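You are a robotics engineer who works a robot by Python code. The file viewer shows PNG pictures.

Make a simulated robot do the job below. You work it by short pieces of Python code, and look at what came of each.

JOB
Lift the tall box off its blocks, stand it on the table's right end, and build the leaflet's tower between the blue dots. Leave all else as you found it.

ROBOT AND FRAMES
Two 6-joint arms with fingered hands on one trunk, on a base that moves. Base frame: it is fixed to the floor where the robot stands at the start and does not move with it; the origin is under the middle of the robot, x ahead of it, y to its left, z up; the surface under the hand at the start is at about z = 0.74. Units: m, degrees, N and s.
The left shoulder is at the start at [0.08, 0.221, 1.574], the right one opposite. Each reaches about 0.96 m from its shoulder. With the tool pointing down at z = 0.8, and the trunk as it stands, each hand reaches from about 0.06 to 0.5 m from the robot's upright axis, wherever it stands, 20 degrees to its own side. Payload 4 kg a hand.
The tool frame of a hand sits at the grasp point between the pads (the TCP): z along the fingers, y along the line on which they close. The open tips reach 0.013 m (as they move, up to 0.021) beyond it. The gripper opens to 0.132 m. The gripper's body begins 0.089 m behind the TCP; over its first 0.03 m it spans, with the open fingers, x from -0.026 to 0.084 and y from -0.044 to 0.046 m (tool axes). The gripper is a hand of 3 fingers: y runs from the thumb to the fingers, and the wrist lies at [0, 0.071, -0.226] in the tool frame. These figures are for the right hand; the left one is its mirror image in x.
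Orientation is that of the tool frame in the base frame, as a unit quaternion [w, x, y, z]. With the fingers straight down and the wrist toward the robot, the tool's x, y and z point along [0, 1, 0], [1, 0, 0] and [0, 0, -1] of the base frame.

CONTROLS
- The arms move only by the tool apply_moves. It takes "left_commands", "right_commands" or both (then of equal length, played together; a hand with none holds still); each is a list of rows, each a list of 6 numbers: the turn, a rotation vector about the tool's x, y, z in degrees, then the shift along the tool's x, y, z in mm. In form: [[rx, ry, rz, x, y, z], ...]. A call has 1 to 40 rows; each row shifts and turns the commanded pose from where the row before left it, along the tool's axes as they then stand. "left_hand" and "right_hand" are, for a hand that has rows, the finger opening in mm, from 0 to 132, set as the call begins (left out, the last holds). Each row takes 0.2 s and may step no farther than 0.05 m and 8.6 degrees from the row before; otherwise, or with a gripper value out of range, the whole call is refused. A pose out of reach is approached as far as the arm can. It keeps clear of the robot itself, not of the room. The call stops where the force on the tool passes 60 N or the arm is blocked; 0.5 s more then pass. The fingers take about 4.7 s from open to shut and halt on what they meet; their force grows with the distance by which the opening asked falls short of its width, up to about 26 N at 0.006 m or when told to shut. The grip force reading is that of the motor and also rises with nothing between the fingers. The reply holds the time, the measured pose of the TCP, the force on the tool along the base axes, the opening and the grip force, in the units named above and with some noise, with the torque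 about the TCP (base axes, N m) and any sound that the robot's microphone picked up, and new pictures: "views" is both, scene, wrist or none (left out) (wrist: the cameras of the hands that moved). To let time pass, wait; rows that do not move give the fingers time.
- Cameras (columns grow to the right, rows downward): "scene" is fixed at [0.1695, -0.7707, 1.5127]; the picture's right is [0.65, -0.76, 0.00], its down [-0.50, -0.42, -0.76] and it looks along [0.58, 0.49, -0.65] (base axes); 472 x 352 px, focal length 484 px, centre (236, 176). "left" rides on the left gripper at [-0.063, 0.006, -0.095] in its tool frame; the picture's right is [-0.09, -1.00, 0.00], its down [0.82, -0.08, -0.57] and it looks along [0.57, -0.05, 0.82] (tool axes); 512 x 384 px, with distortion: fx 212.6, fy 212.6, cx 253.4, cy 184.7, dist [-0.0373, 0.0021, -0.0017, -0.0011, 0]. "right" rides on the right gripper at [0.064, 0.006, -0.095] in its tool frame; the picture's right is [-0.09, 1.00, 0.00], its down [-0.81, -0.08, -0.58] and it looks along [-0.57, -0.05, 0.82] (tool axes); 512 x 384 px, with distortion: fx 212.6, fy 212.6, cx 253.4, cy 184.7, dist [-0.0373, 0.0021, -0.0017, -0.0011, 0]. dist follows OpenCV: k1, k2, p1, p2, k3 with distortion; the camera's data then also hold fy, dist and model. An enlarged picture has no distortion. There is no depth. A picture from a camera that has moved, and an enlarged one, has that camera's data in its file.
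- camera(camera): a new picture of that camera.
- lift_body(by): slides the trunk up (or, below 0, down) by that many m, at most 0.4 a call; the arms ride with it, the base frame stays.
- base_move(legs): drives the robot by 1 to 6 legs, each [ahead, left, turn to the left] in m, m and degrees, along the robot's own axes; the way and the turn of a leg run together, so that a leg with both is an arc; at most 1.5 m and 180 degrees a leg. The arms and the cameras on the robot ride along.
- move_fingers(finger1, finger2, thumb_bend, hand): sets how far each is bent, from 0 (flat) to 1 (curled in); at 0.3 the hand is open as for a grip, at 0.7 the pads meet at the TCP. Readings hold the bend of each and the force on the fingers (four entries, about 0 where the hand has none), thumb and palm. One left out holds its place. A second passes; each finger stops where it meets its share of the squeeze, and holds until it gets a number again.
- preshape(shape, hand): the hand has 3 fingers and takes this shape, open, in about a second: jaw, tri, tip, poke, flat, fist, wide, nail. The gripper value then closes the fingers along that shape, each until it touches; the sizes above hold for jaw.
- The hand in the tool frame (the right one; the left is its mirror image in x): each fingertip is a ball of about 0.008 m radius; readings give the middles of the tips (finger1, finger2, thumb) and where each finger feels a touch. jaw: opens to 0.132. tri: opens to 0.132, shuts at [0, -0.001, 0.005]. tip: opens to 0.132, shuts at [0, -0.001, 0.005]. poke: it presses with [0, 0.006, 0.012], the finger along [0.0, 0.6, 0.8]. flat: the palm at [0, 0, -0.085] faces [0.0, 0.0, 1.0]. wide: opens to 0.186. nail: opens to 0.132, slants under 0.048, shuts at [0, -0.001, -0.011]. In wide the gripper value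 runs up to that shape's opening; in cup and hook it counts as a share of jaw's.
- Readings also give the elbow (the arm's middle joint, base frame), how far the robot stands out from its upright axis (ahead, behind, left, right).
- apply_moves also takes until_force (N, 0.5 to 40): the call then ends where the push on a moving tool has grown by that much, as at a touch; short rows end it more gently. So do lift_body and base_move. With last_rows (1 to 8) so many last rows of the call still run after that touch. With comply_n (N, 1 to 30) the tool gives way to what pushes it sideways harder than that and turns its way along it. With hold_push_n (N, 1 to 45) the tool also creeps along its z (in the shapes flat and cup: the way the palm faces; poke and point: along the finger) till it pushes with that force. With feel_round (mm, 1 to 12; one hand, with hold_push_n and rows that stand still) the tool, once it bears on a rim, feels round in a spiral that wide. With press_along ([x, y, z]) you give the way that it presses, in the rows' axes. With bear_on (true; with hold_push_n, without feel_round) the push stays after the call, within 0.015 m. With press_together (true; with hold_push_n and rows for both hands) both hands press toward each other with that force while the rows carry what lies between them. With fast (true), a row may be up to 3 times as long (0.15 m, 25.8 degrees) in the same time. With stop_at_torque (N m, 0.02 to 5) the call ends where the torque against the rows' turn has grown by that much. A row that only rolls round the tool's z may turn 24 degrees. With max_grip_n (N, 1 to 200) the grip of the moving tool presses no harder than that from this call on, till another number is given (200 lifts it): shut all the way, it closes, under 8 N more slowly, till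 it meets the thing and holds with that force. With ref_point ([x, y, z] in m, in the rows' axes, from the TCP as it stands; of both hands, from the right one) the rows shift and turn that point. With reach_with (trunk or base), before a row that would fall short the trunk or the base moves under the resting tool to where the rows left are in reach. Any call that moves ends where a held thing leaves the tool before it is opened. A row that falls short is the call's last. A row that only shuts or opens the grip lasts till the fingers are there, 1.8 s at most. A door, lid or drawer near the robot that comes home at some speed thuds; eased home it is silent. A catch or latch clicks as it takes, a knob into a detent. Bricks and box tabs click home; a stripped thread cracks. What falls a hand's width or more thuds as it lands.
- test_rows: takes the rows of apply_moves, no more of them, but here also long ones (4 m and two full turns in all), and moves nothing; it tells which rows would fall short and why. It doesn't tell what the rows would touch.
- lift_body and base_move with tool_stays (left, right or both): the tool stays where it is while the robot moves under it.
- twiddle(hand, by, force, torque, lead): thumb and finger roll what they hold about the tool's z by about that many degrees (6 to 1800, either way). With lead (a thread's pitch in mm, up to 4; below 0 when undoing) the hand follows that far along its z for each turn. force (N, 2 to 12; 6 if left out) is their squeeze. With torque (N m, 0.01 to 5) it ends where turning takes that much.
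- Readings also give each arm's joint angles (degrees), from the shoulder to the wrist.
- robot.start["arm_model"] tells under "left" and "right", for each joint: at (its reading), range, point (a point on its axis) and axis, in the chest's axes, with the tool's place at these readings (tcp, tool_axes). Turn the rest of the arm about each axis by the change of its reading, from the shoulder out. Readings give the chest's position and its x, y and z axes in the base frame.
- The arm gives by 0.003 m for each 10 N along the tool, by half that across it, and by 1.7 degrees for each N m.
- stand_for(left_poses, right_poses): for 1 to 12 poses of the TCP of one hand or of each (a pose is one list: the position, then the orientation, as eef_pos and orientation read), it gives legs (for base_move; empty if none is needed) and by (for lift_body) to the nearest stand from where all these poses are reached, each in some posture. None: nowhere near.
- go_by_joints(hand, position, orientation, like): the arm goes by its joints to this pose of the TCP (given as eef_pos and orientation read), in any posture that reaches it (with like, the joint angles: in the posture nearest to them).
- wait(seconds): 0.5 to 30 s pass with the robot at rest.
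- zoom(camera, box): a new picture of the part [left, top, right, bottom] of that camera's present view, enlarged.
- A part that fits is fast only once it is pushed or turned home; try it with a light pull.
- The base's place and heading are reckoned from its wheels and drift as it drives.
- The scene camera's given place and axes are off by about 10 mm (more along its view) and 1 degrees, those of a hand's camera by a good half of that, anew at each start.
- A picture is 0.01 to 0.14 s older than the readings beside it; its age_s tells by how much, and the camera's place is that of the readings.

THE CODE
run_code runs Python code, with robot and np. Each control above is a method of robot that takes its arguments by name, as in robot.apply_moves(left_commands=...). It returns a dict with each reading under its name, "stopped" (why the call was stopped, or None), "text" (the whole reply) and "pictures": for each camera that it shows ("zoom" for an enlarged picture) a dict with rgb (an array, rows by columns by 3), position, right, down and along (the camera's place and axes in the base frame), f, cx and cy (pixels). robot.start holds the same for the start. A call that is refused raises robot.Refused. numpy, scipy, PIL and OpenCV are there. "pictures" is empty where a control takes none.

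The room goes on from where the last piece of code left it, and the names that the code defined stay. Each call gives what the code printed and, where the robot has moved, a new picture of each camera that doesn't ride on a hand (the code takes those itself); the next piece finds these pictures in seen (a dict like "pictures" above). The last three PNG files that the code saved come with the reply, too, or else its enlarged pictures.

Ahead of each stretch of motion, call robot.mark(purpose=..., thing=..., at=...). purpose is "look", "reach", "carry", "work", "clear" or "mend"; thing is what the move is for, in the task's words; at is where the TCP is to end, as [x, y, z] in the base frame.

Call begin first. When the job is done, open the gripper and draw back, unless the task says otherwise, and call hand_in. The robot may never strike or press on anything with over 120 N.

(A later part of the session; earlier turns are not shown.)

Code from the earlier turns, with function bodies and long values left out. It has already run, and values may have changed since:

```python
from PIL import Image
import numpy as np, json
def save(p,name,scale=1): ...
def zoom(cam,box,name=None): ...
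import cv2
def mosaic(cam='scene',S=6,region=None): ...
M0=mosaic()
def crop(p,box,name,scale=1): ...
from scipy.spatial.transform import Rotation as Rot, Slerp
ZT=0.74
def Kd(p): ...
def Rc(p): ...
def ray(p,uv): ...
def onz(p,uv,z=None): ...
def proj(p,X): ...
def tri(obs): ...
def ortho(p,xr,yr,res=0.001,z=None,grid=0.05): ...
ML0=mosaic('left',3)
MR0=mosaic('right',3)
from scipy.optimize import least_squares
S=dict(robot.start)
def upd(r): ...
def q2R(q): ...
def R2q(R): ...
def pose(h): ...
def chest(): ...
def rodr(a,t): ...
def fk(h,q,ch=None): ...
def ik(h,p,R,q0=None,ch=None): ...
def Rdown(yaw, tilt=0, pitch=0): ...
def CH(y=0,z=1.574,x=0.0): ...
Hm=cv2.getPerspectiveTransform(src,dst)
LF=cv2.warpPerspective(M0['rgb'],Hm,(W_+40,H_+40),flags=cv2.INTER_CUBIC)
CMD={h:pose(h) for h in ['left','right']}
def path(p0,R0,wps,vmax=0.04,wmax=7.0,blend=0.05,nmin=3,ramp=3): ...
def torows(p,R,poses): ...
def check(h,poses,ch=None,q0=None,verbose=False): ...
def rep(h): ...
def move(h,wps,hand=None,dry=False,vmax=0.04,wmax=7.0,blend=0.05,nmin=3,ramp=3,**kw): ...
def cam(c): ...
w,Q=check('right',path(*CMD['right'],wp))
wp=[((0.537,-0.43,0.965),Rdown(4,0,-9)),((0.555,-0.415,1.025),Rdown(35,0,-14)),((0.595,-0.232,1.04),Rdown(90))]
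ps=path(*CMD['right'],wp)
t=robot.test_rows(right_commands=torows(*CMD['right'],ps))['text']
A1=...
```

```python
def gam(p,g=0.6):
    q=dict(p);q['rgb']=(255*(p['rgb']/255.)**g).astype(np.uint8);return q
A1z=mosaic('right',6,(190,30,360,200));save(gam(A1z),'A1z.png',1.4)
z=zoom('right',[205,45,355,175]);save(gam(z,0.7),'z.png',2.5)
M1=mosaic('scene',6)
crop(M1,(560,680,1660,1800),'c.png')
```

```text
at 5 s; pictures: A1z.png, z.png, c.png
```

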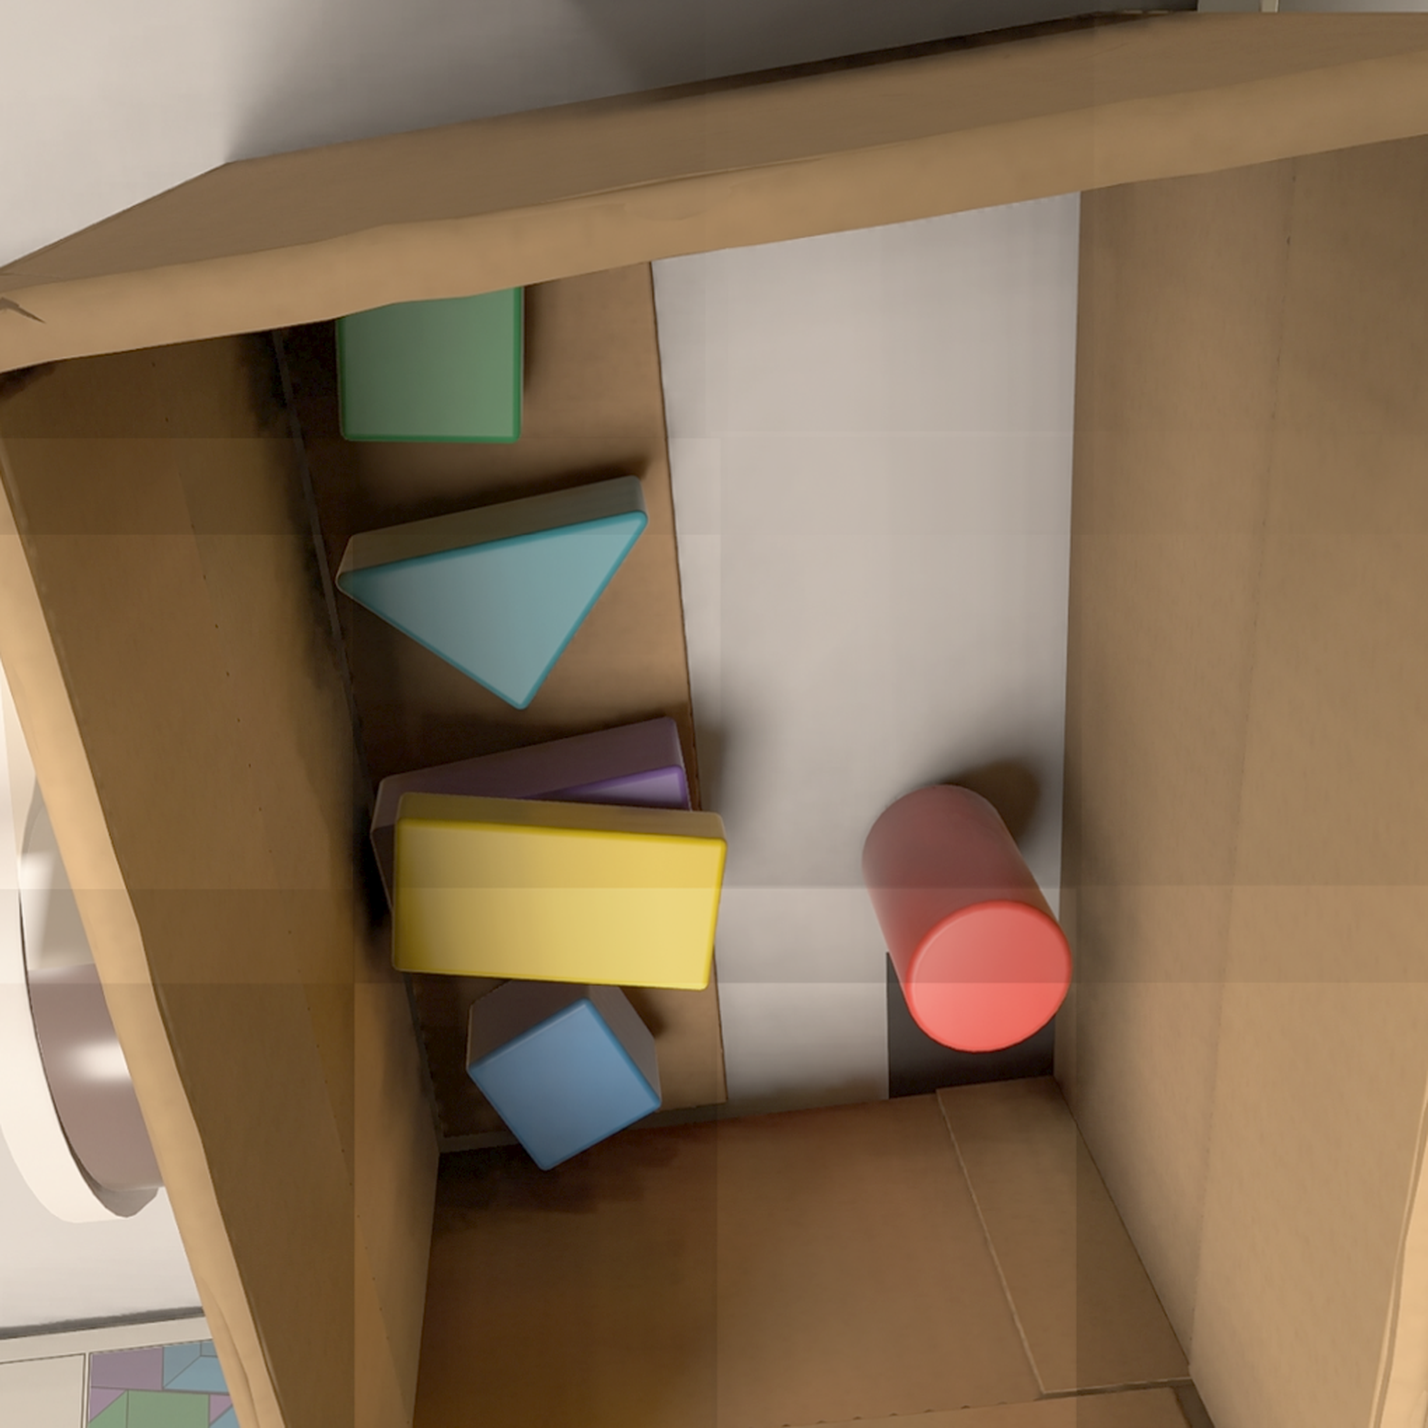

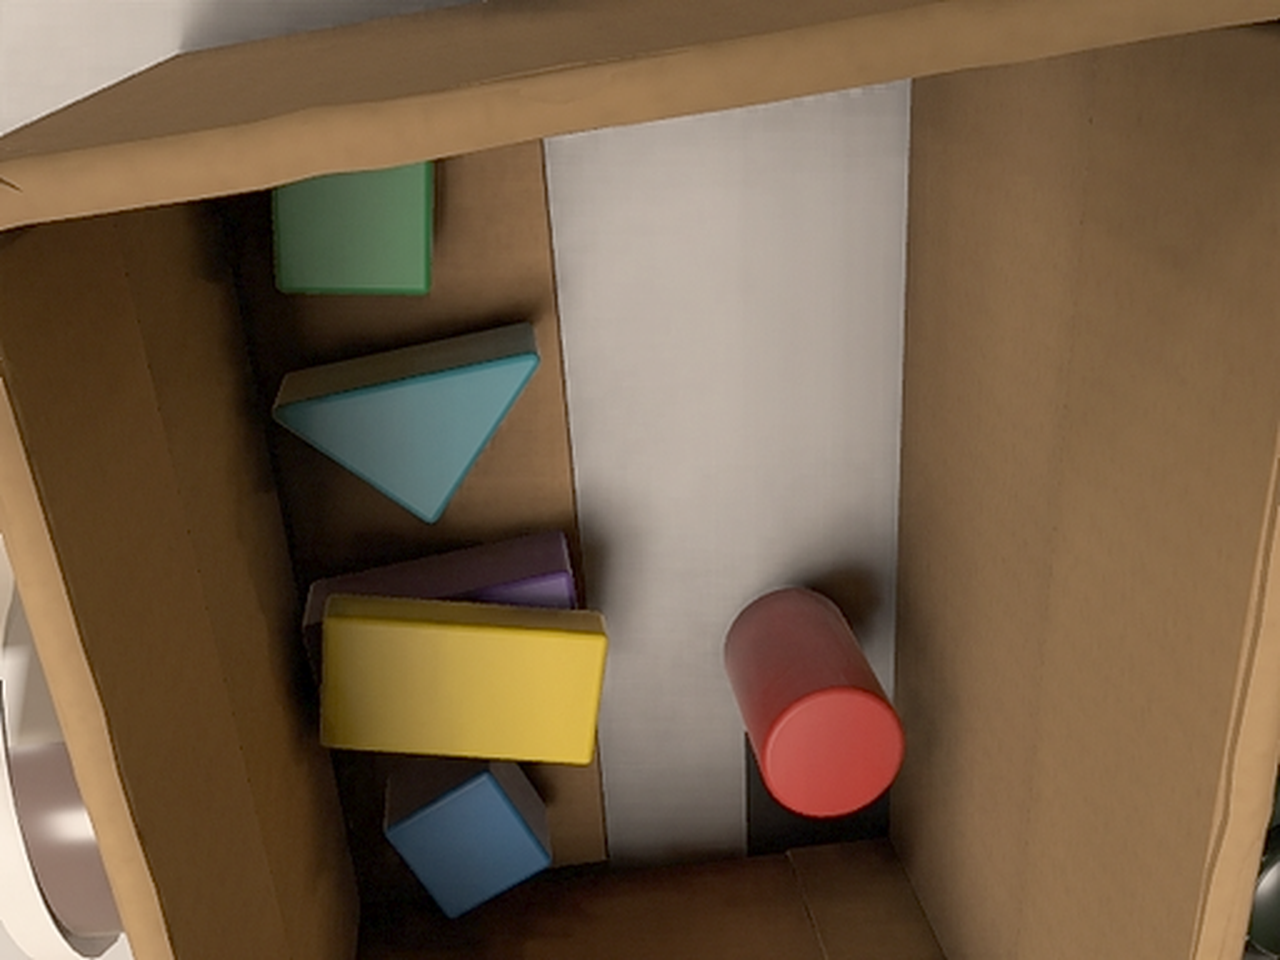

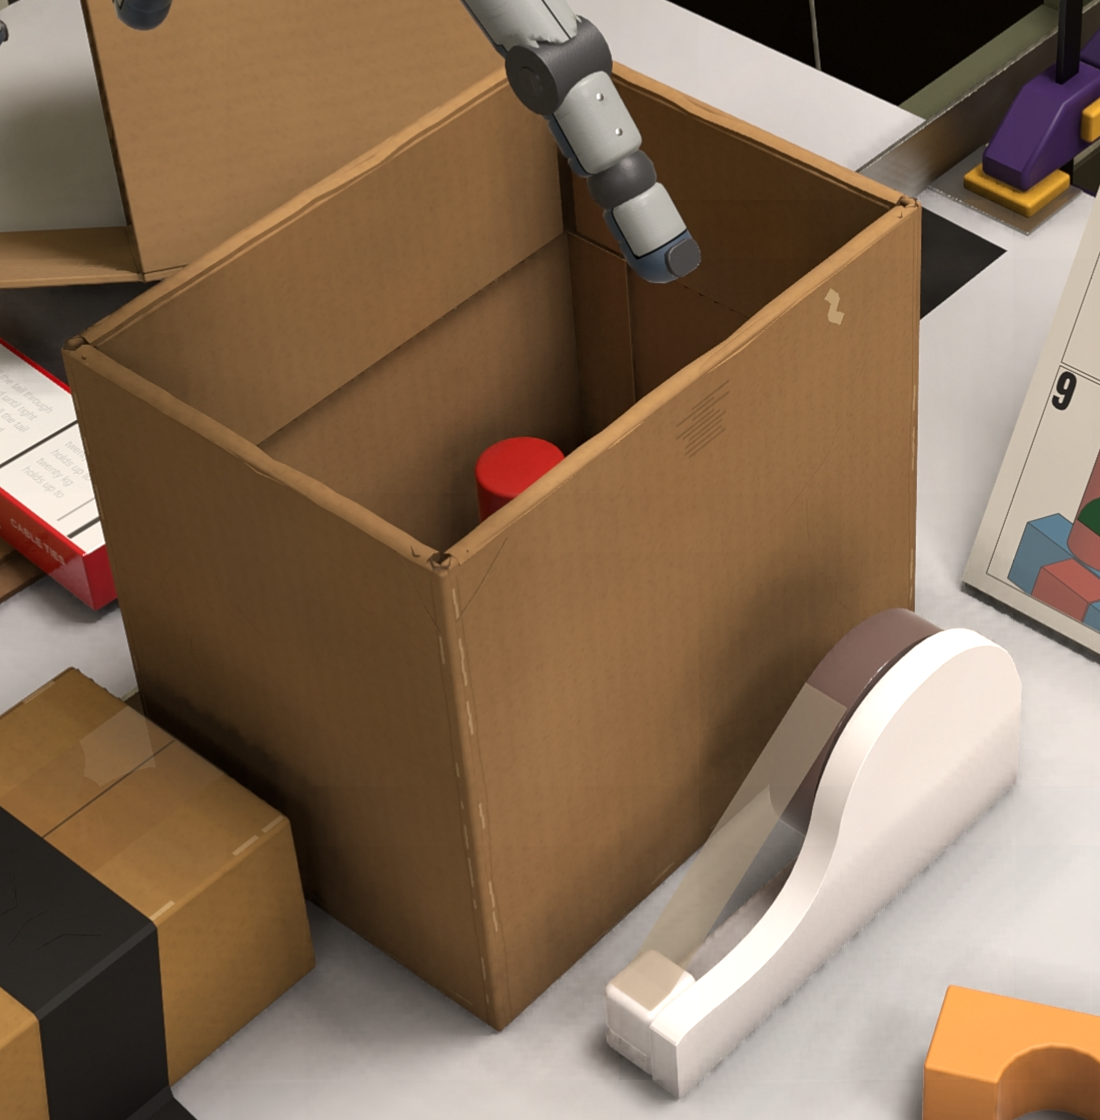

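```python
print('dot3',onz(A1,(104,660)),'dot1',onz(MR0,(576,204)),onz(M0,(1067,2089)),'dot2',onz(MR0,(693,812)))
for a,m in [((535,205),(1003,1252)),((1175,100),(622,1027)),((700,737),(1481,883)),((923,438),(1080,1146))]:
    print(tri([(A1,a),(M1,m)]))
for z in (0.94,0.95,0.96): print(onz(A1,[(535,205),(1175,100),(700,737),(1060,705)],z))
print('bottom',onz(A1,[(651,148),(947,475),(727,502),(803,183),(829,484)]))
Image.fromarray(ortho(A1,(0.2,1.1),(-1.3,0.5),0.00125,grid=0.1)).save('o_r.png')
crop(M1,(1100,1400,2832,2112),'c.png')
```

```text
dot3 [ 0.866  -0.8278  0.74  ] dot1 [ 0.4534 -0.3919  0.74  ] [ 0.4425 -0.4074  0.74  ] dot2 [ 0.4364 -0.8161  0.74  ]
(array([ 0.5483, -0.2927,  0.9256]), [0.0012467954648011216, 0.00124679546480107])
(array([ 0.5439, -0.1137,  0.9185]), [0.006168327522670373, 0.006168327522670355])
(array([ 0.7852, -0.2806,  0.9225]), [0.0050397725492177265, 0.005039772549217914])
(array([ 0.7163, -0.137 ,  0.7582]), [0.0011251905997042948, 0.0011251905997045797])
[[ 0.546  -0.2874  0.94  ]
 [ 0.5389 -0.1198  0.94  ]
 [ 0.7716 -0.2764  0.94  ]
 [ 0.7652 -0.1099  0.94  ]]
[[ 0.5452 -0.2842  0.95  ]
 [ 0.5384 -0.1251  0.95  ]
 [ 0.7593 -0.2737  0.95  ]
 [ 0.7533 -0.1156  0.95  ]]
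[[ 0.5443 -0.281   0.96  ]
 [ 0.5379 -0.1304  0.96  ]
 [ 0.7471 -0.271   0.96  ]
 [ 0.7413 -0.1214  0.96  ]]
bottom [[ 0.543  -0.2832  0.74  ]
 [ 0.7541 -0.1144  0.74  ]
 [ 0.761  -0.2708  0.74  ]
 [ 0.5667 -0.2045  0.74  ]
 [ 0.7533 -0.197   0.74  ]]
at 5 s; pictures: o_r.png, c.png
```

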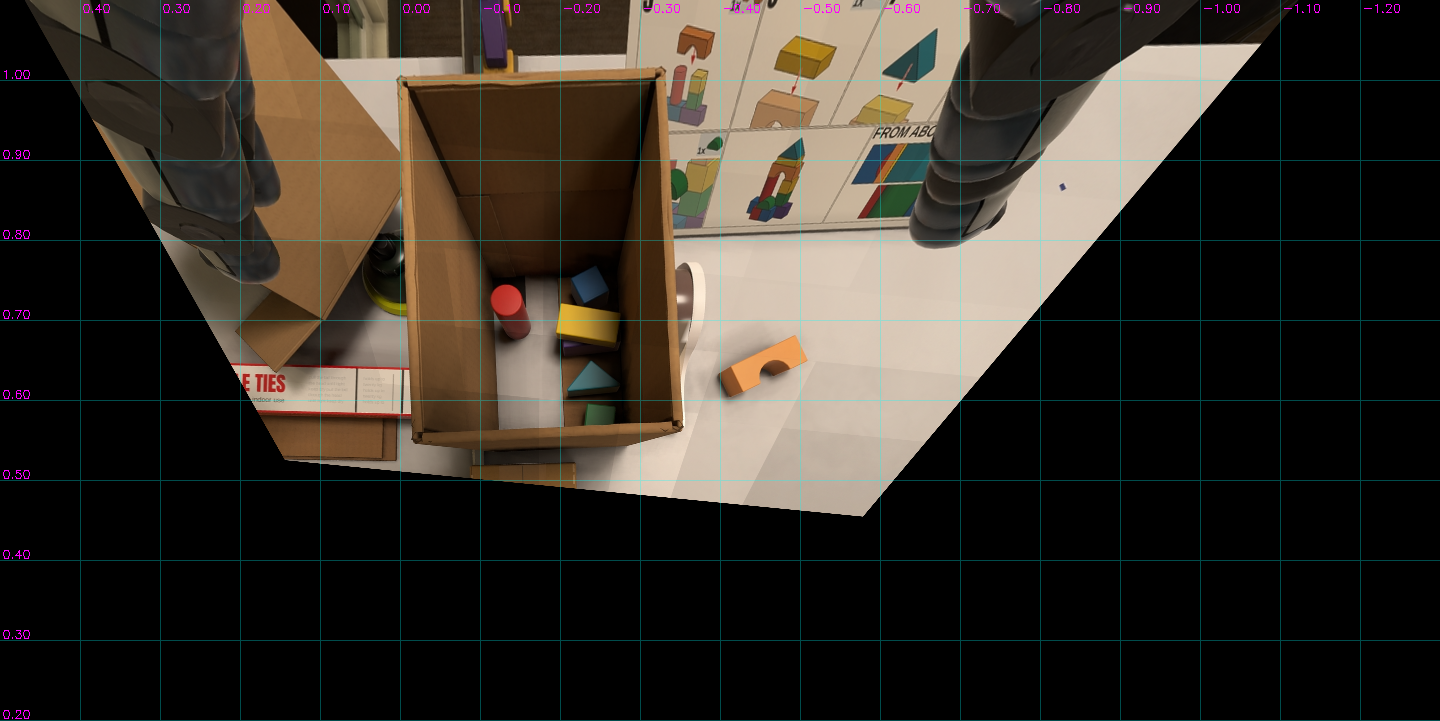

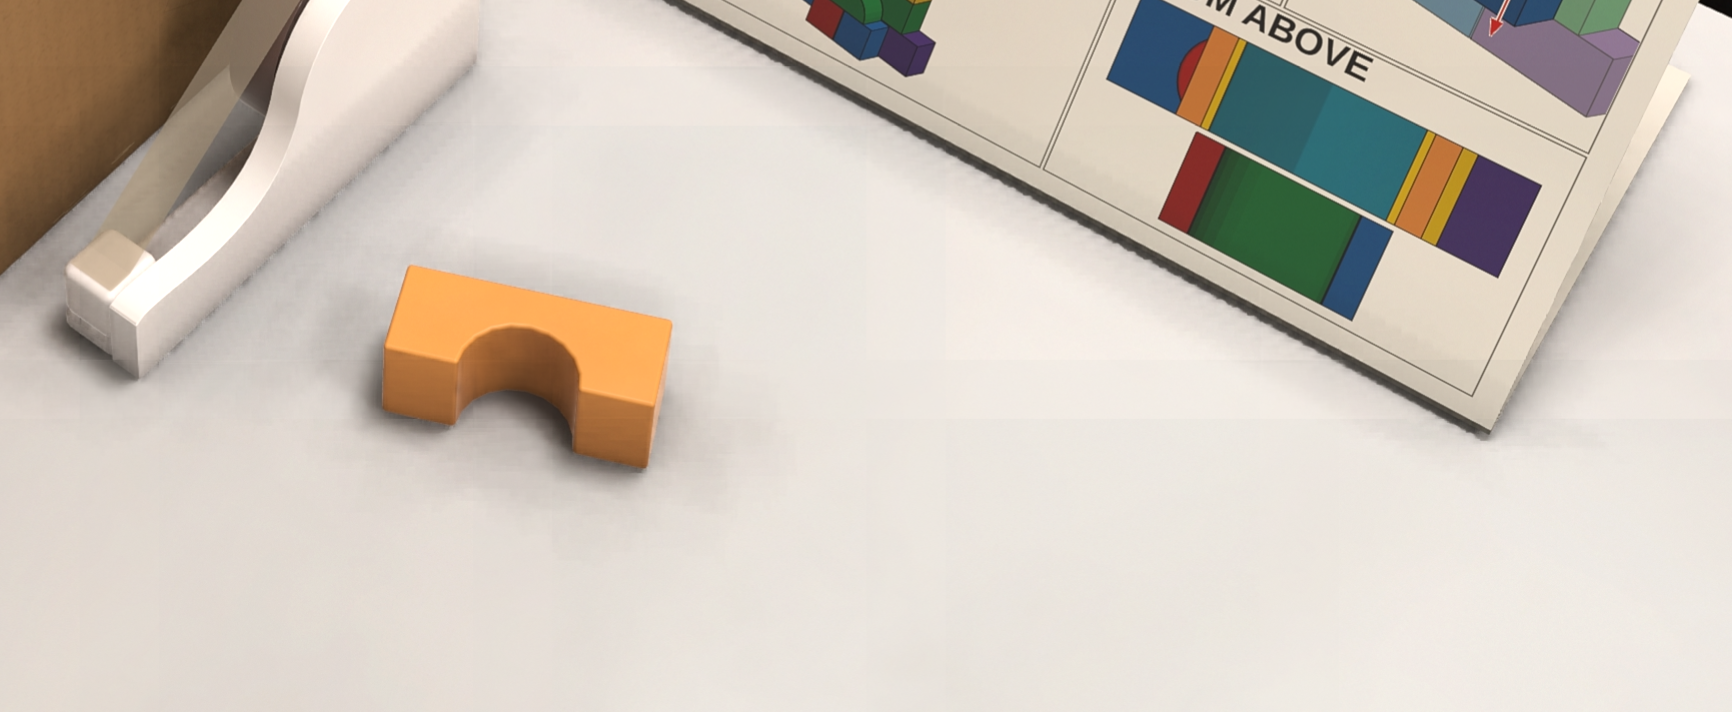

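```python
for i in range(3):
    p=cam('right');print(p['position'],p['along'],p['right'])
# leaflet plane from rough points
pts=[((597,686),(1500+351,480+673)),((418,595),(1500+643,480+1088)),((592,816),(1500+436,480+444)),((765,1024),(1500+288,480+27)),((441,826),(1500+700,480+560))]
XL=np.array([tri([(A1,a),(M1,m)])[0] for a,m in pts]);print(XL,[tri([(A1,a),(M1,m)])[1] for a,m in pts])
HA,_=cv2.findHomography(np.float32([a for a,m in pts]),cv2.perspectiveTransform(np.float32([[m for a,m in pts]]),Hm)[0])
LA=cv2.warpPerspective(A1['rgb'],HA,(1640,1040),flags=cv2.INTER_CUBIC)
ptsR=[((1464,492),(1047,872)),((1346,521),(1181,1008)),((1425,727),(1588,872)),((1372,451),(1014,1023)),((1426,549),(1181,880)),((1450,755),(1620,688))]
HR,_=cv2.findHomography(np.float32([a for a,m in ptsR[:5]]),np.float32([m for a,m in ptsR[:5]]))
LR=cv2.warpPerspective(MR0['rgb'],HR,(1640,1040),flags=cv2.INTER_CUBIC)
Image.fromarray(np.vstack([LA//2+LF//2,(LR//2+LF//2)[650:]])).save('c.png')
```

```text
[ 0.5293 -0.2238  1.1374] [ 0.5748 -0.0567 -0.8163] [ 0.0971  0.9953 -0.0007]
[ 0.5293 -0.2238  1.1374] [ 0.5748 -0.0567 -0.8163] [ 0.0971  0.9953 -0.0007]
[ 0.5293 -0.2238  1.1374] [ 0.5748 -0.0567 -0.8163] [ 0.0971  0.9953 -0.0007]
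[[ 0.8769 -0.3839  0.7943]
 [ 0.8348 -0.5424  0.7189]
 [ 0.9201 -0.3814  0.8753]
 [ 0.973  -0.2676  0.9826]
 [ 0.9174 -0.4877  0.8794]] [[0.004142848443032399, 0.00414284844303263], [0.0026779649650790433, 0.002677964965078663], [0.0048982895195362345, 0.004898289519536266], [0.007433607186895762, 0.0074336071868964316], [0.003910302897019804, 0.003910302897019697]]
at 5 s; pictures: c.png
```

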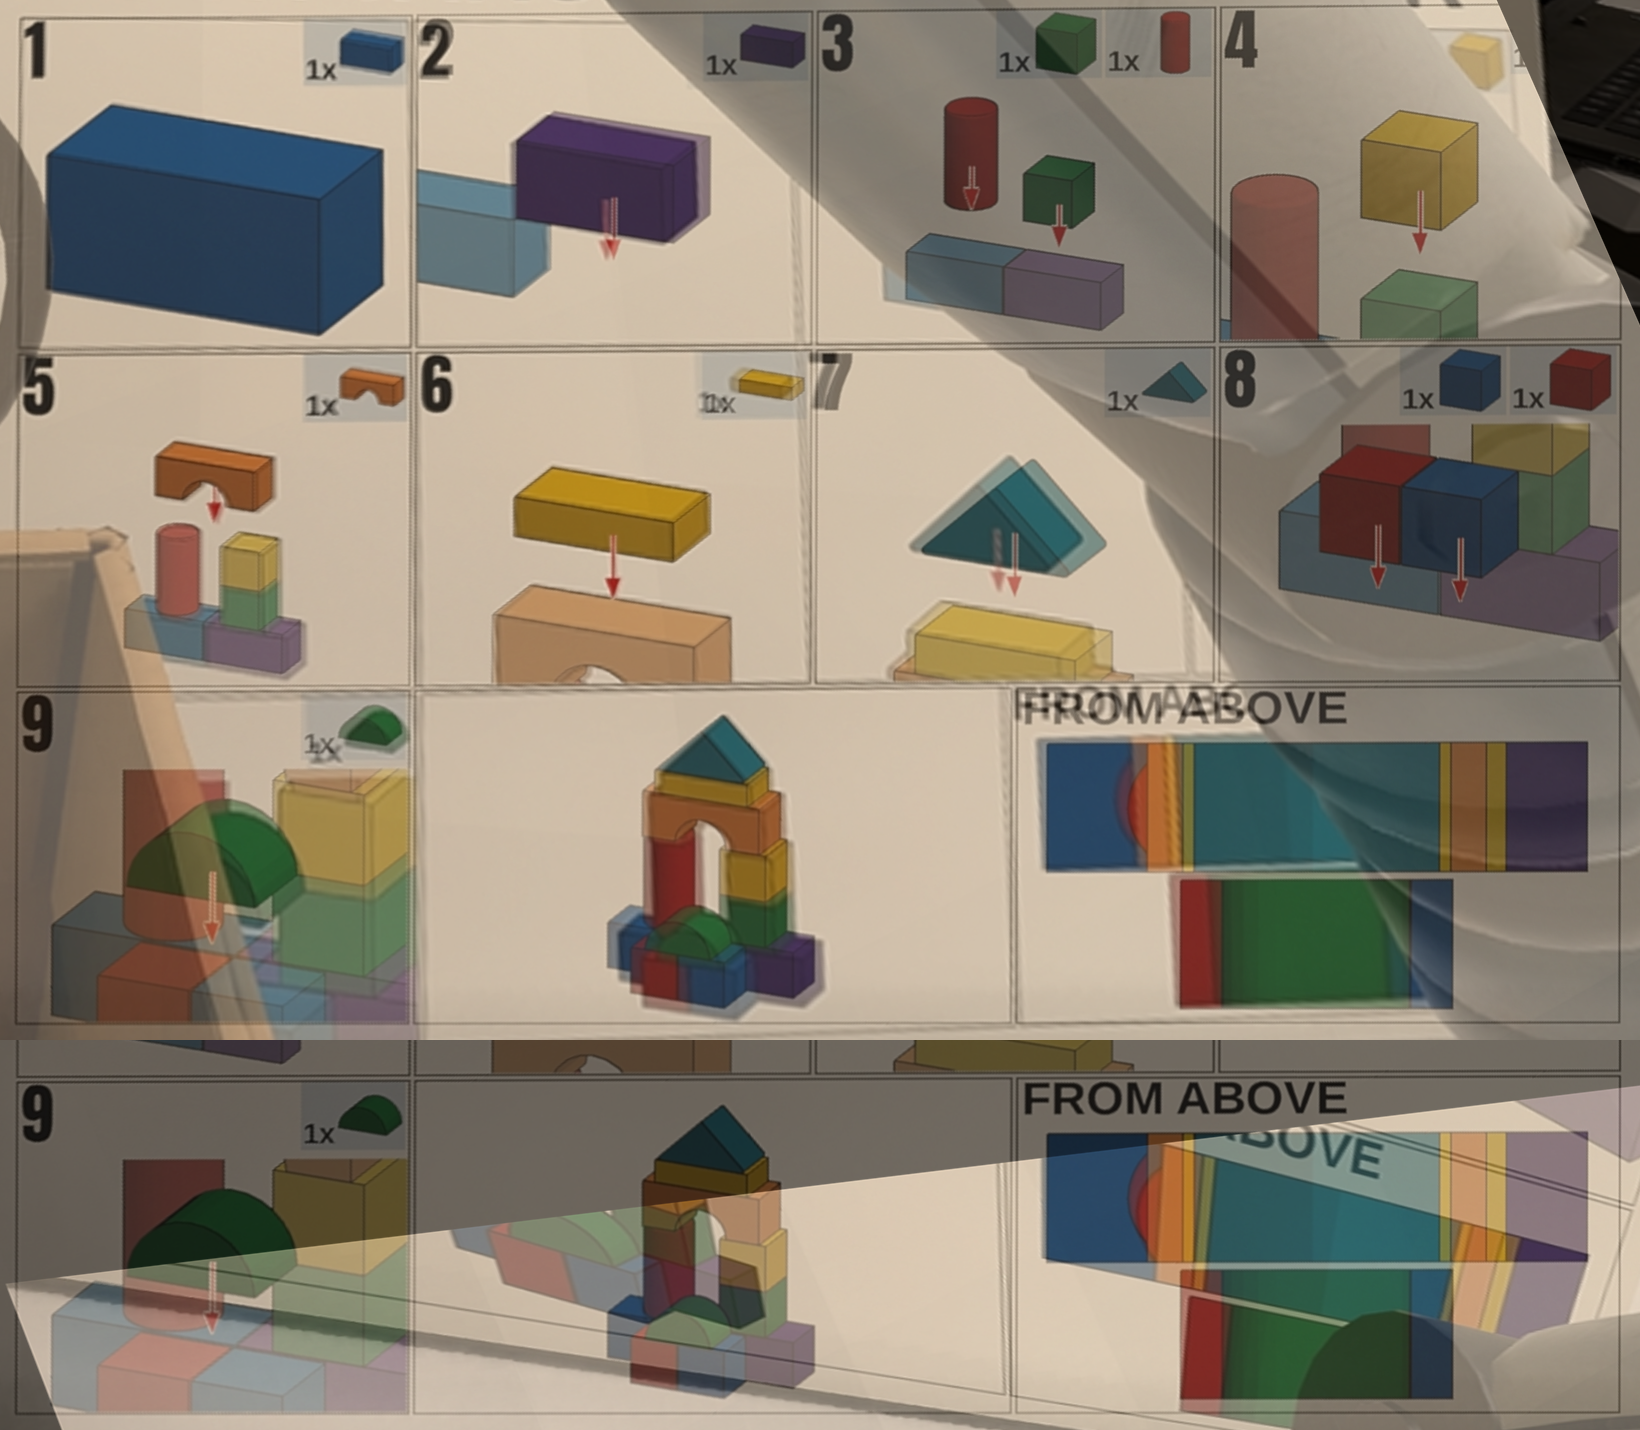

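```python
ptsR=[((1464,492),(1047,742)),((1346,521),(1181,1008)),((1425,727),(1588,742)),((1372,451),(1014,1023)),((1426,549),(1181,880)),((1450,755),(1620,688)),((1440,341),(793,997))]
HR,_=cv2.findHomography(np.float32([a for a,m in ptsR]),np.float32([m for a,m in ptsR]))
LF=cv2.warpPerspective(M1['rgb'],Hm,(1640,1040),flags=cv2.INTER_CUBIC)
def refine(img,H,it=3):
    g0=cv2.GaussianBlur(LF,(0,0),2)
    cs=cv2.goodFeaturesToTrack(cv2.cvtColor(g0,cv2.COLOR_RGB2GRAY),400,0.01,25,blockSize=9).reshape(-1,2).astype(int)
    for _ in range(it):
        L=cv2.warpPerspective(img,H,(1640,1040),flags=cv2.INTER_CUBIC);A=[];B=[]
        for x,y in cs:
            w=22;s=22
            if x<w+s or y<w+s or x>1640-w-s-1 or y>1040-w-s-1: continue
            m=cv2.matchTemplate(L[y-w-s:y+w+s+1,x-w-s:x+w+s+1],g0[y-w:y+w+1,x-w:x+w+1],cv2.TM_CCOEFF_NORMED)
            _,mx,_,loc=cv2.minMaxLoc(m)
            if mx>0.95: A.append((x+loc[0]-s,y+loc[1]-s));B.append((x,y))
        A=cv2.perspectiveTransform(np.float32([A]),np.linalg.inv(H))[0];B=np.float32(B)
        H,inl=cv2.findHomography(A,B,cv2.RANSAC,3.0);inl=inl.ravel()>0
    print(len(A),inl.sum(),np.abs(cv2.perspectiveTransform(B[None,inl],np.linalg.inv(H))[0]-A[inl]).mean())
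    return H,A[inl]+0.5,cv2.perspectiveTransform(B[None,inl],np.linalg.inv(Hm))[0]+0.5,B[inl]
HA,aA,mA,bA=refine(A1['rgb'],HA);HR,aR,mR,bR=refine(MR0['rgb'],HR)
print(bA.min(0),bA.max(0),bR.min(0),bR.max(0))
def sheet(items,name,w=40,sc=3,cols=6):
    tiles=[]
    for lab,p,uv in items:
        Mx=np.array([[sc,0,-(uv[0]-0.5-w)*sc],[0,sc,-(uv[1]-0.5-w)*sc]],float)
        t=cv2.warpAffine(p['rgb'],Mx,(2*w*sc,2*w*sc),flags=cv2.INTER_CUBIC);c=w*sc
        for a,b in [((c-14,c),(c-4,c)),((c+4,c),(c+14,c)),((c,c-14),(c,c-4)),((c,c+4),(c,c+14))]: cv2.line(t,a,b,(0,255,255),1)
        cv2.putText(t,lab,(3,14),0,0.5,(255,0,255),1);tiles.append(t)
    while len(tiles)%cols:tiles.append(np.zeros_like(tiles[0]))
    Image.fromarray(np.vstack([np.hstack(tiles[i:i+cols]) for i in range(0,len(tiles),cols)])).save(name)
V={'M1':M1,'A1':A1,'MR0':MR0,'ML0':ML0}
for k,c in [('M1','scene'),('A1','right'),('MR0','right'),('ML0','left')]:V[k]['cam']=c
OBS={
'a1':{'M1':(1509,1665),'MR0':(1047,211),'A1':(479,348)},
'a2':{'M1':(1773,1720),'MR0':(1103,397),'A1':(383,427)},
'a3':{'M1':(1756,1805),'MR0':(1031,432),'A1':(338,385)},
'a4':{'M1':(1485,1746),'MR0':(963,259),'A1':(440,303)},
'T_a4':{'M1':(1483,1809),'MR0':(944,244),'A1':(459,294)},
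'T_a1':{'MR0':(1017,199),'A1':(497,339)},
'T_dot1':{'M1':(1067,2089),'MR0':(576,204)},
'T_disp':{'M1':(1239,1778),'MR0':(846,60)},
'T_box':{'M1':(1060,1710),'A1':(651,148)},
'cyl':{'M1':(1081,1147),'A1':(923,438)},
'card':{'M1':(486,1324),'A1':(1229,34),'ML0':(887,114)},
'card2':{'M1':(466,1295),'A1':(1266,39),'ML0':(870,158)},
'card3':{'M1':(146,1051),'ML0':(797,604)},
'flap':{'M1':(521,968),'A1':(1443,251),'ML0':(620,350)},
'flap2':{'M1':(524,914),'A1':(1485,330),'ML0':(522,513)},
'flap3':{'M1':(704,958),'A1':(1290,371),'ML0':(440,188)},
}
sheet([(n+' '+k,V[k],uv) for n,o in OBS.items() for k,uv in o.items()],'c.png',w=30,sc=3,cols=8)
```

```text
128 128 0.028234363
Traceback (most recent call last):
  File "code14", line 20, in <module>
    HA,aA,mA,bA=refine(A1['rgb'],HA);HR,aR,mR,bR=refine(MR0['rgb'],HR)
                                                 ~~~~~~^^^^^^^^^^^^^^^
  File "code14", line 16, in refine
    A=cv2.perspectiveTransform(np.float32([A]),np.linalg.inv(H))[0];B=np.float32(B)
      ~~~~~~~~~~~~~~~~~~~~~~~~^^^^^^^^^^^^^^^^^^^^^^^^^^^^^^^^^^
cv2.error: OpenCV(4.12.0) /io/opencv/modules/core/src/matmul.dispatch.cpp:550: error: (-215:Assertion failed) scn + 1 == m.cols in function 'perspectiveTransform'
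at 5 s; pictures: none, as the robot has not moved
```

```python
def sheet(items,name,w=40,sc=3,cols=6):
    tiles=[]
    for lab,p,uv in items:
        Mx=np.array([[sc,0,-(uv[0]-0.5-w)*sc],[0,sc,-(uv[1]-0.5-w)*sc]],float)
        t=cv2.warpAffine(p['rgb'],Mx,(2*w*sc,2*w*sc),flags=cv2.INTER_CUBIC);c=w*sc
        for a,b in [((c-14,c),(c-4,c)),((c+4,c),(c+14,c)),((c,c-14),(c,c-4)),((c,c+4),(c,c+14))]: cv2.line(t,a,b,(0,255,255),1)
        cv2.putText(t,lab,(3,14),0,0.5,(255,0,255),1);tiles.append(t)
    while len(tiles)%cols:tiles.append(np.zeros_like(tiles[0]))
    Image.fromarray(np.vstack([np.hstack(tiles[i:i+cols]) for i in range(0,len(tiles),cols)])).save(name)
V={'M1':M1,'A1':A1,'MR0':MR0,'ML0':ML0}
for k,c in [('M1','scene'),('A1','right'),('MR0','right'),('ML0','left')]:V[k]['cam']=c
OBS={
'a1':{'M1':(1509,1665),'MR0':(1047,211),'A1':(479,348)},
'a2':{'M1':(1773,1720),'MR0':(1103,397),'A1':(383,427)},
'a3':{'M1':(1756,1805),'MR0':(1031,432),'A1':(338,385)},
'a4':{'M1':(1485,1746),'MR0':(963,259),'A1':(440,303)},
'T_a4':{'M1':(1483,1809),'MR0':(944,244),'A1':(459,294)},
'T_a1':{'MR0':(1017,199),'A1':(497,339)},
'T_dot1':{'M1':(1067,2089),'MR0':(576,204)},
'T_disp':{'M1':(1239,1778),'MR0':(846,60)},
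'T_box':{'M1':(1060,1710),'A1':(651,148)},
'cyl':{'M1':(1081,1147),'A1':(923,438)},
'card':{'M1':(486,1324),'A1':(1229,34),'ML0':(887,114)},
'card2':{'M1':(466,1295),'A1':(1266,39),'ML0':(870,158)},
'card3':{'M1':(146,1051),'ML0':(797,604)},
'flap':{'M1':(521,968),'A1':(1443,251),'ML0':(620,350)},
'flap2':{'M1':(524,914),'A1':(1485,330),'ML0':(522,513)},
'flap3':{'M1':(704,958),'A1':(1290,371),'ML0':(440,188)},
}
def hp(H,uv): return tuple(cv2.perspectiveTransform(np.float32([[uv]]),np.linalg.inv(H))[0,0]+0.5)
for i,(a,b) in enumerate(ptsR):
    OBS[f'L{i}']={'M1':hp(Hm,b),'MR0':a}
    if i in(0,1,3,4,6): OBS[f'L{i}']['A1']=hp(HA,b)
sheet([(n+' '+k,V[k],uv) for n,o in OBS.items() for k,uv in o.items()],'c.png',w=22,sc=4,cols=9)
```

```text
at 5 s; pictures: c.png
```

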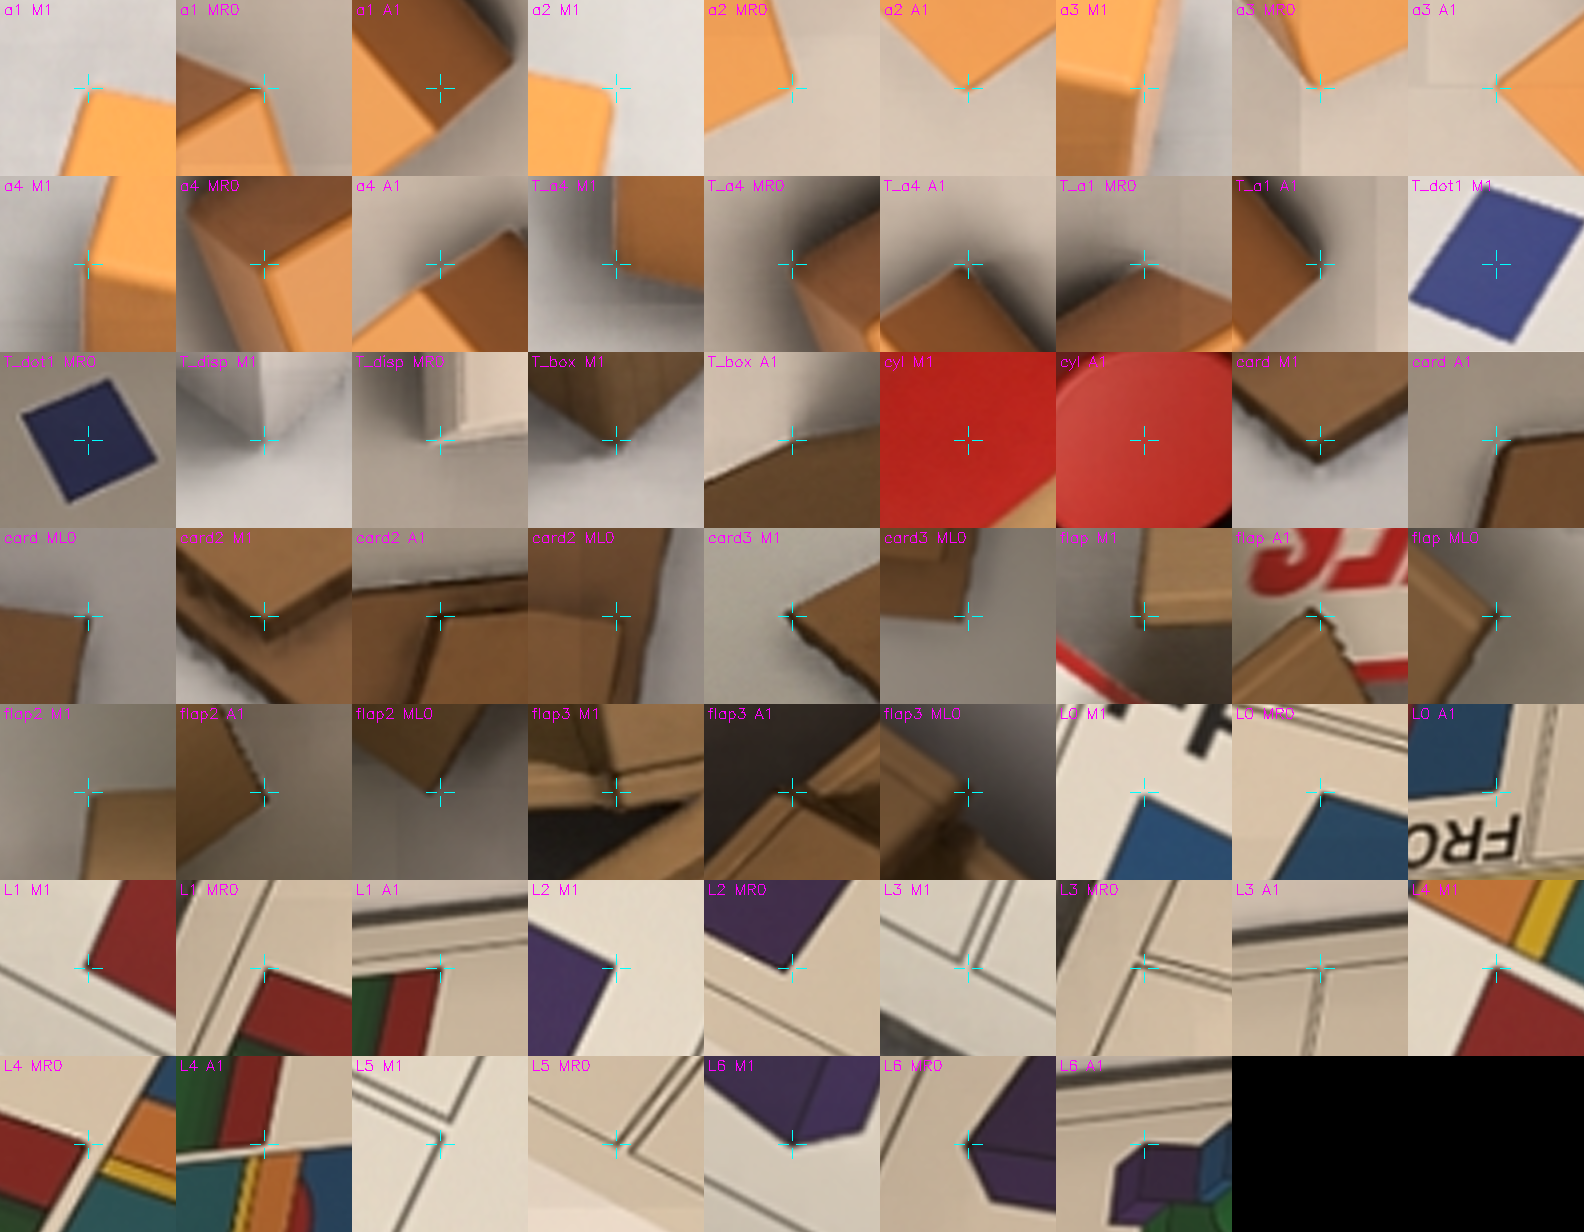

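```python
OBS['a1']['A1']=(478,359);OBS['a4']['A1']=(435,309.5)
for i in range(0,len(aA),12): OBS[f'F{i}']={'A1':tuple(aA[i]),'M1':tuple(mA[i])}
OBS['b1']={'A1':(535,205),'M1':(1003,1252)};OBS['b2']={'A1':(1175,100),'M1':(622,1027)};OBS['b3']={'A1':(700,737),'M1':(1481,883)}
LOW={'b1':.3,'b2':.3,'b3':.3,'flap3':.4}
CAL={c:np.zeros(6) for c in ['scene','right','left']}
def cor(p,cal=None):
    d=(cal or CAL)[p['cam']];R=Rot.from_matrix(Rc(p)).as_matrix();R2=R@Rot.from_rotvec(d[3:]).as_matrix()
    q=dict(p);q.update(position=np.array(p['position'])+R@d[:3],right=R2[:,0],down=R2[:,1],along=R2[:,2]);return q
def ba():
    global CAL,ZT,PT
    names=list(OBS);X0=np.array([tri([(cor(V[k]),uv) for k,uv in OBS[n].items()])[0] for n in names])
    cs=['scene','right','left']
    def f(x):
        cal={c:x[6*i:6*i+6] for i,c in enumerate(cs)};X=x[19:].reshape(-1,3);r=[]
        for k in V:
            ii=[i for i,n in enumerate(names) if k in OBS[n]]
            if ii: r.append(((proj(cor(V[k],cal),X[ii])-np.array([OBS[names[i]][k] for i in ii]))*np.array([LOW.get(names[i],1) for i in ii])[:,None]).ravel())
        r.append(np.array([(X[i,2]-x[18])/0.0005 for i,n in enumerate(names) if n.startswith('T_')]))
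        r.append(x[:6]/np.array([.01,.01,.02,.015,.015,.015]));r.append(x[6:18]/np.tile([.005,.005,.007,.009,.009,.009],2));r.append([(x[18]-0.74)/0.004])
        return np.concatenate(r)
    s=least_squares(f,np.r_[CAL['scene'],CAL['right'],CAL['left'],ZT,X0.ravel()],loss='soft_l1',f_scale=2,x_scale=0.001)
    x=s.x;CAL={c:x[6*i:6*i+6] for i,c in enumerate(cs)};ZT=x[18];PT=dict(zip(names,x[19:].reshape(-1,3)))
    sd=np.sqrt(np.diag(np.linalg.inv(s.jac.T@s.jac)))
    print('rms',np.sqrt((s.fun**2).mean()),'max',np.abs(s.fun).max(),'ZT',ZT,sd[18])
    for i,c in enumerate(cs):print(c,(CAL[c][:3]*1000).round(1),np.degrees(CAL[c][3:]).round(2),'sd',(sd[6*i:6*i+3]*1000).round(1),np.degrees(sd[6*i+3:6*i+6]).round(2))
ba()
for n in ['a1','a2','a3','a4','T_a4','T_dot1','T_box','T_disp','b1','b2','b3','cyl','card','flap','flap2','flap3']:print(n,PT[n])
print(np.linalg.norm(PT['a1']-PT['a2']),np.linalg.norm(PT['a3']-PT['a2']))
zb=PT['b1'][2];print(onz(cor(A1),[(535,205),(1175,100),(700,737),(1060,705)],zb))
print(onz(cor(A1),(104,660)),onz(cor(MR0),[(693,812),(640,990),(1060,972),(85,0)]))
```

```text
rms 6.9413209539158025 max 95.40673038073987 ZT 0.7357765338044132 0.0036749956854644447
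scene [ 0.4 -1.7 -4.8] [ 0.72 -0.61 -0.1 ] sd [3.4 3.9 7.1] [0.17 0.26 0.23]
right [-1.7  0.9 -4.6] [ 0.03 -0.4  -0.12] sd [1.1 2.3 2.9] [0.17 0.19 0.27]
left [-1.4  2.4 -4. ] [ 0.63 -0.03 -0.02] sd [2.4 3.3 3.2] [0.39 0.34 0.32]
a1 [ 0.6326 -0.4062  0.7685]
a2 [ 0.6698 -0.483   0.7678]
a3 [ 0.6405 -0.4975  0.7676]
a4 [ 0.603  -0.4204  0.7684]
T_a4 [ 0.6028 -0.4202  0.7356]
T_dot1 [ 0.4474 -0.3901  0.7358]
T_box [ 0.5413 -0.289   0.7359]
T_disp [ 0.561  -0.3526  0.7356]
b1 [ 0.5432 -0.29    0.945 ]
b2 [ 0.5368 -0.122   0.9425]
b3 [ 0.7679 -0.2797  0.9444]
cyl [ 0.6932 -0.1503  0.8026]
card [0.5225 0.0018 0.7409]
flap [0.6128 0.0779 0.8197]
flap2 [0.6794 0.1898 0.7521]
flap3 [0.6675 0.0347 0.8138]
0.08537578384053268 0.032669993352095826
[[ 0.5435 -0.2902  0.945 ]
 [ 0.5368 -0.1234  0.945 ]
 [ 0.7685 -0.2796  0.945 ]
 [ 0.7612 -0.1142  0.945 ]]
[ 0.8725 -0.8517  0.7358] [[ 0.4289 -0.8268  0.7358]
 [ 0.3168 -1.1587  0.7358]
 [ 0.775  -1.1476  0.7358]
 [ 0.2858 -0.309   0.7358]]
at 5 s; pictures: none, as the robot has not moved
```

```python
del OBS['flap2'];ba()
zb=PT['b1'][2];C=onz(cor(A1),[(535,205),(1175,100),(700,737),(1060,705)],zb);print(C,C.mean(0))
bc=C.mean(0);byaw=np.degrees(np.arctan2(*(C[2]+C[3]-C[0]-C[1])[[1,0]]));print(byaw)
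def shot(c,name,S_=3,region=None,sv=True,g=None):
    p=mosaic(c,S_,region);p['cam']=c;V[name]=p
    if c!='scene': p['tips']=S[c+'_fingertips'];p['tool']=pose(c)
    if sv: save(gam(p,g) if g else p,name+'.png')
    return p
robot.mark(purpose='reach',thing='tall box',at=[float(bc[0]),float(bc[1]),0.91])
move('right',[((bc[0],bc[1],0.98),Rdown(90+byaw))],hand=100,nmin=10)
print(S['right_fingertips'])
A2=shot('right','A2',g=0.8)
z=zoom('scene',[110,20,270,200]);save(z,'z.png',2)
```

```text
rms 7.0733712991354345 max 95.89991444297675 ZT 0.7362115886576533 0.003645763202414401
scene [ 1.3  1.2 -3.1] [ 0.87 -0.66 -0.01] sd [3.5 4.2 7.2] [0.19 0.27 0.23]
right [-1.7  1.3 -4.2] [ 0.13 -0.46 -0.08] sd [1.1 2.3 2.9] [0.19 0.2  0.27]
left [-1.7  1.7 -5.3] [ 0.53  0.07 -0.07] sd [2.9 3.2 3.3] [0.39 0.46 0.32]
[[ 0.5437 -0.2906  0.9443]
 [ 0.5371 -0.1233  0.9443]
 [ 0.7687 -0.2801  0.9443]
 [ 0.7616 -0.1146  0.9443]] [ 0.6528 -0.2022  0.9443]
2.44560609551207
right t 7.9 pos [ 0.6522 -0.1999  0.98  ] err mm [-0.6  2.3  0. ] deg [-0.   0.3 -0.2] F [-0.1, -0.2, -0.5] open 0.0998 grip 0.0 ff [0.0, 0.0, 0.0, 0.0, 0.0, 0.0] stopped None
[[0.0118, 0.0581, 0.0054], [-0.0121, 0.0574, 0.0045], [-0.0009, -0.0591, 0.0038]]
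at 8 s; pictures: scene, A2.png, z.png
```

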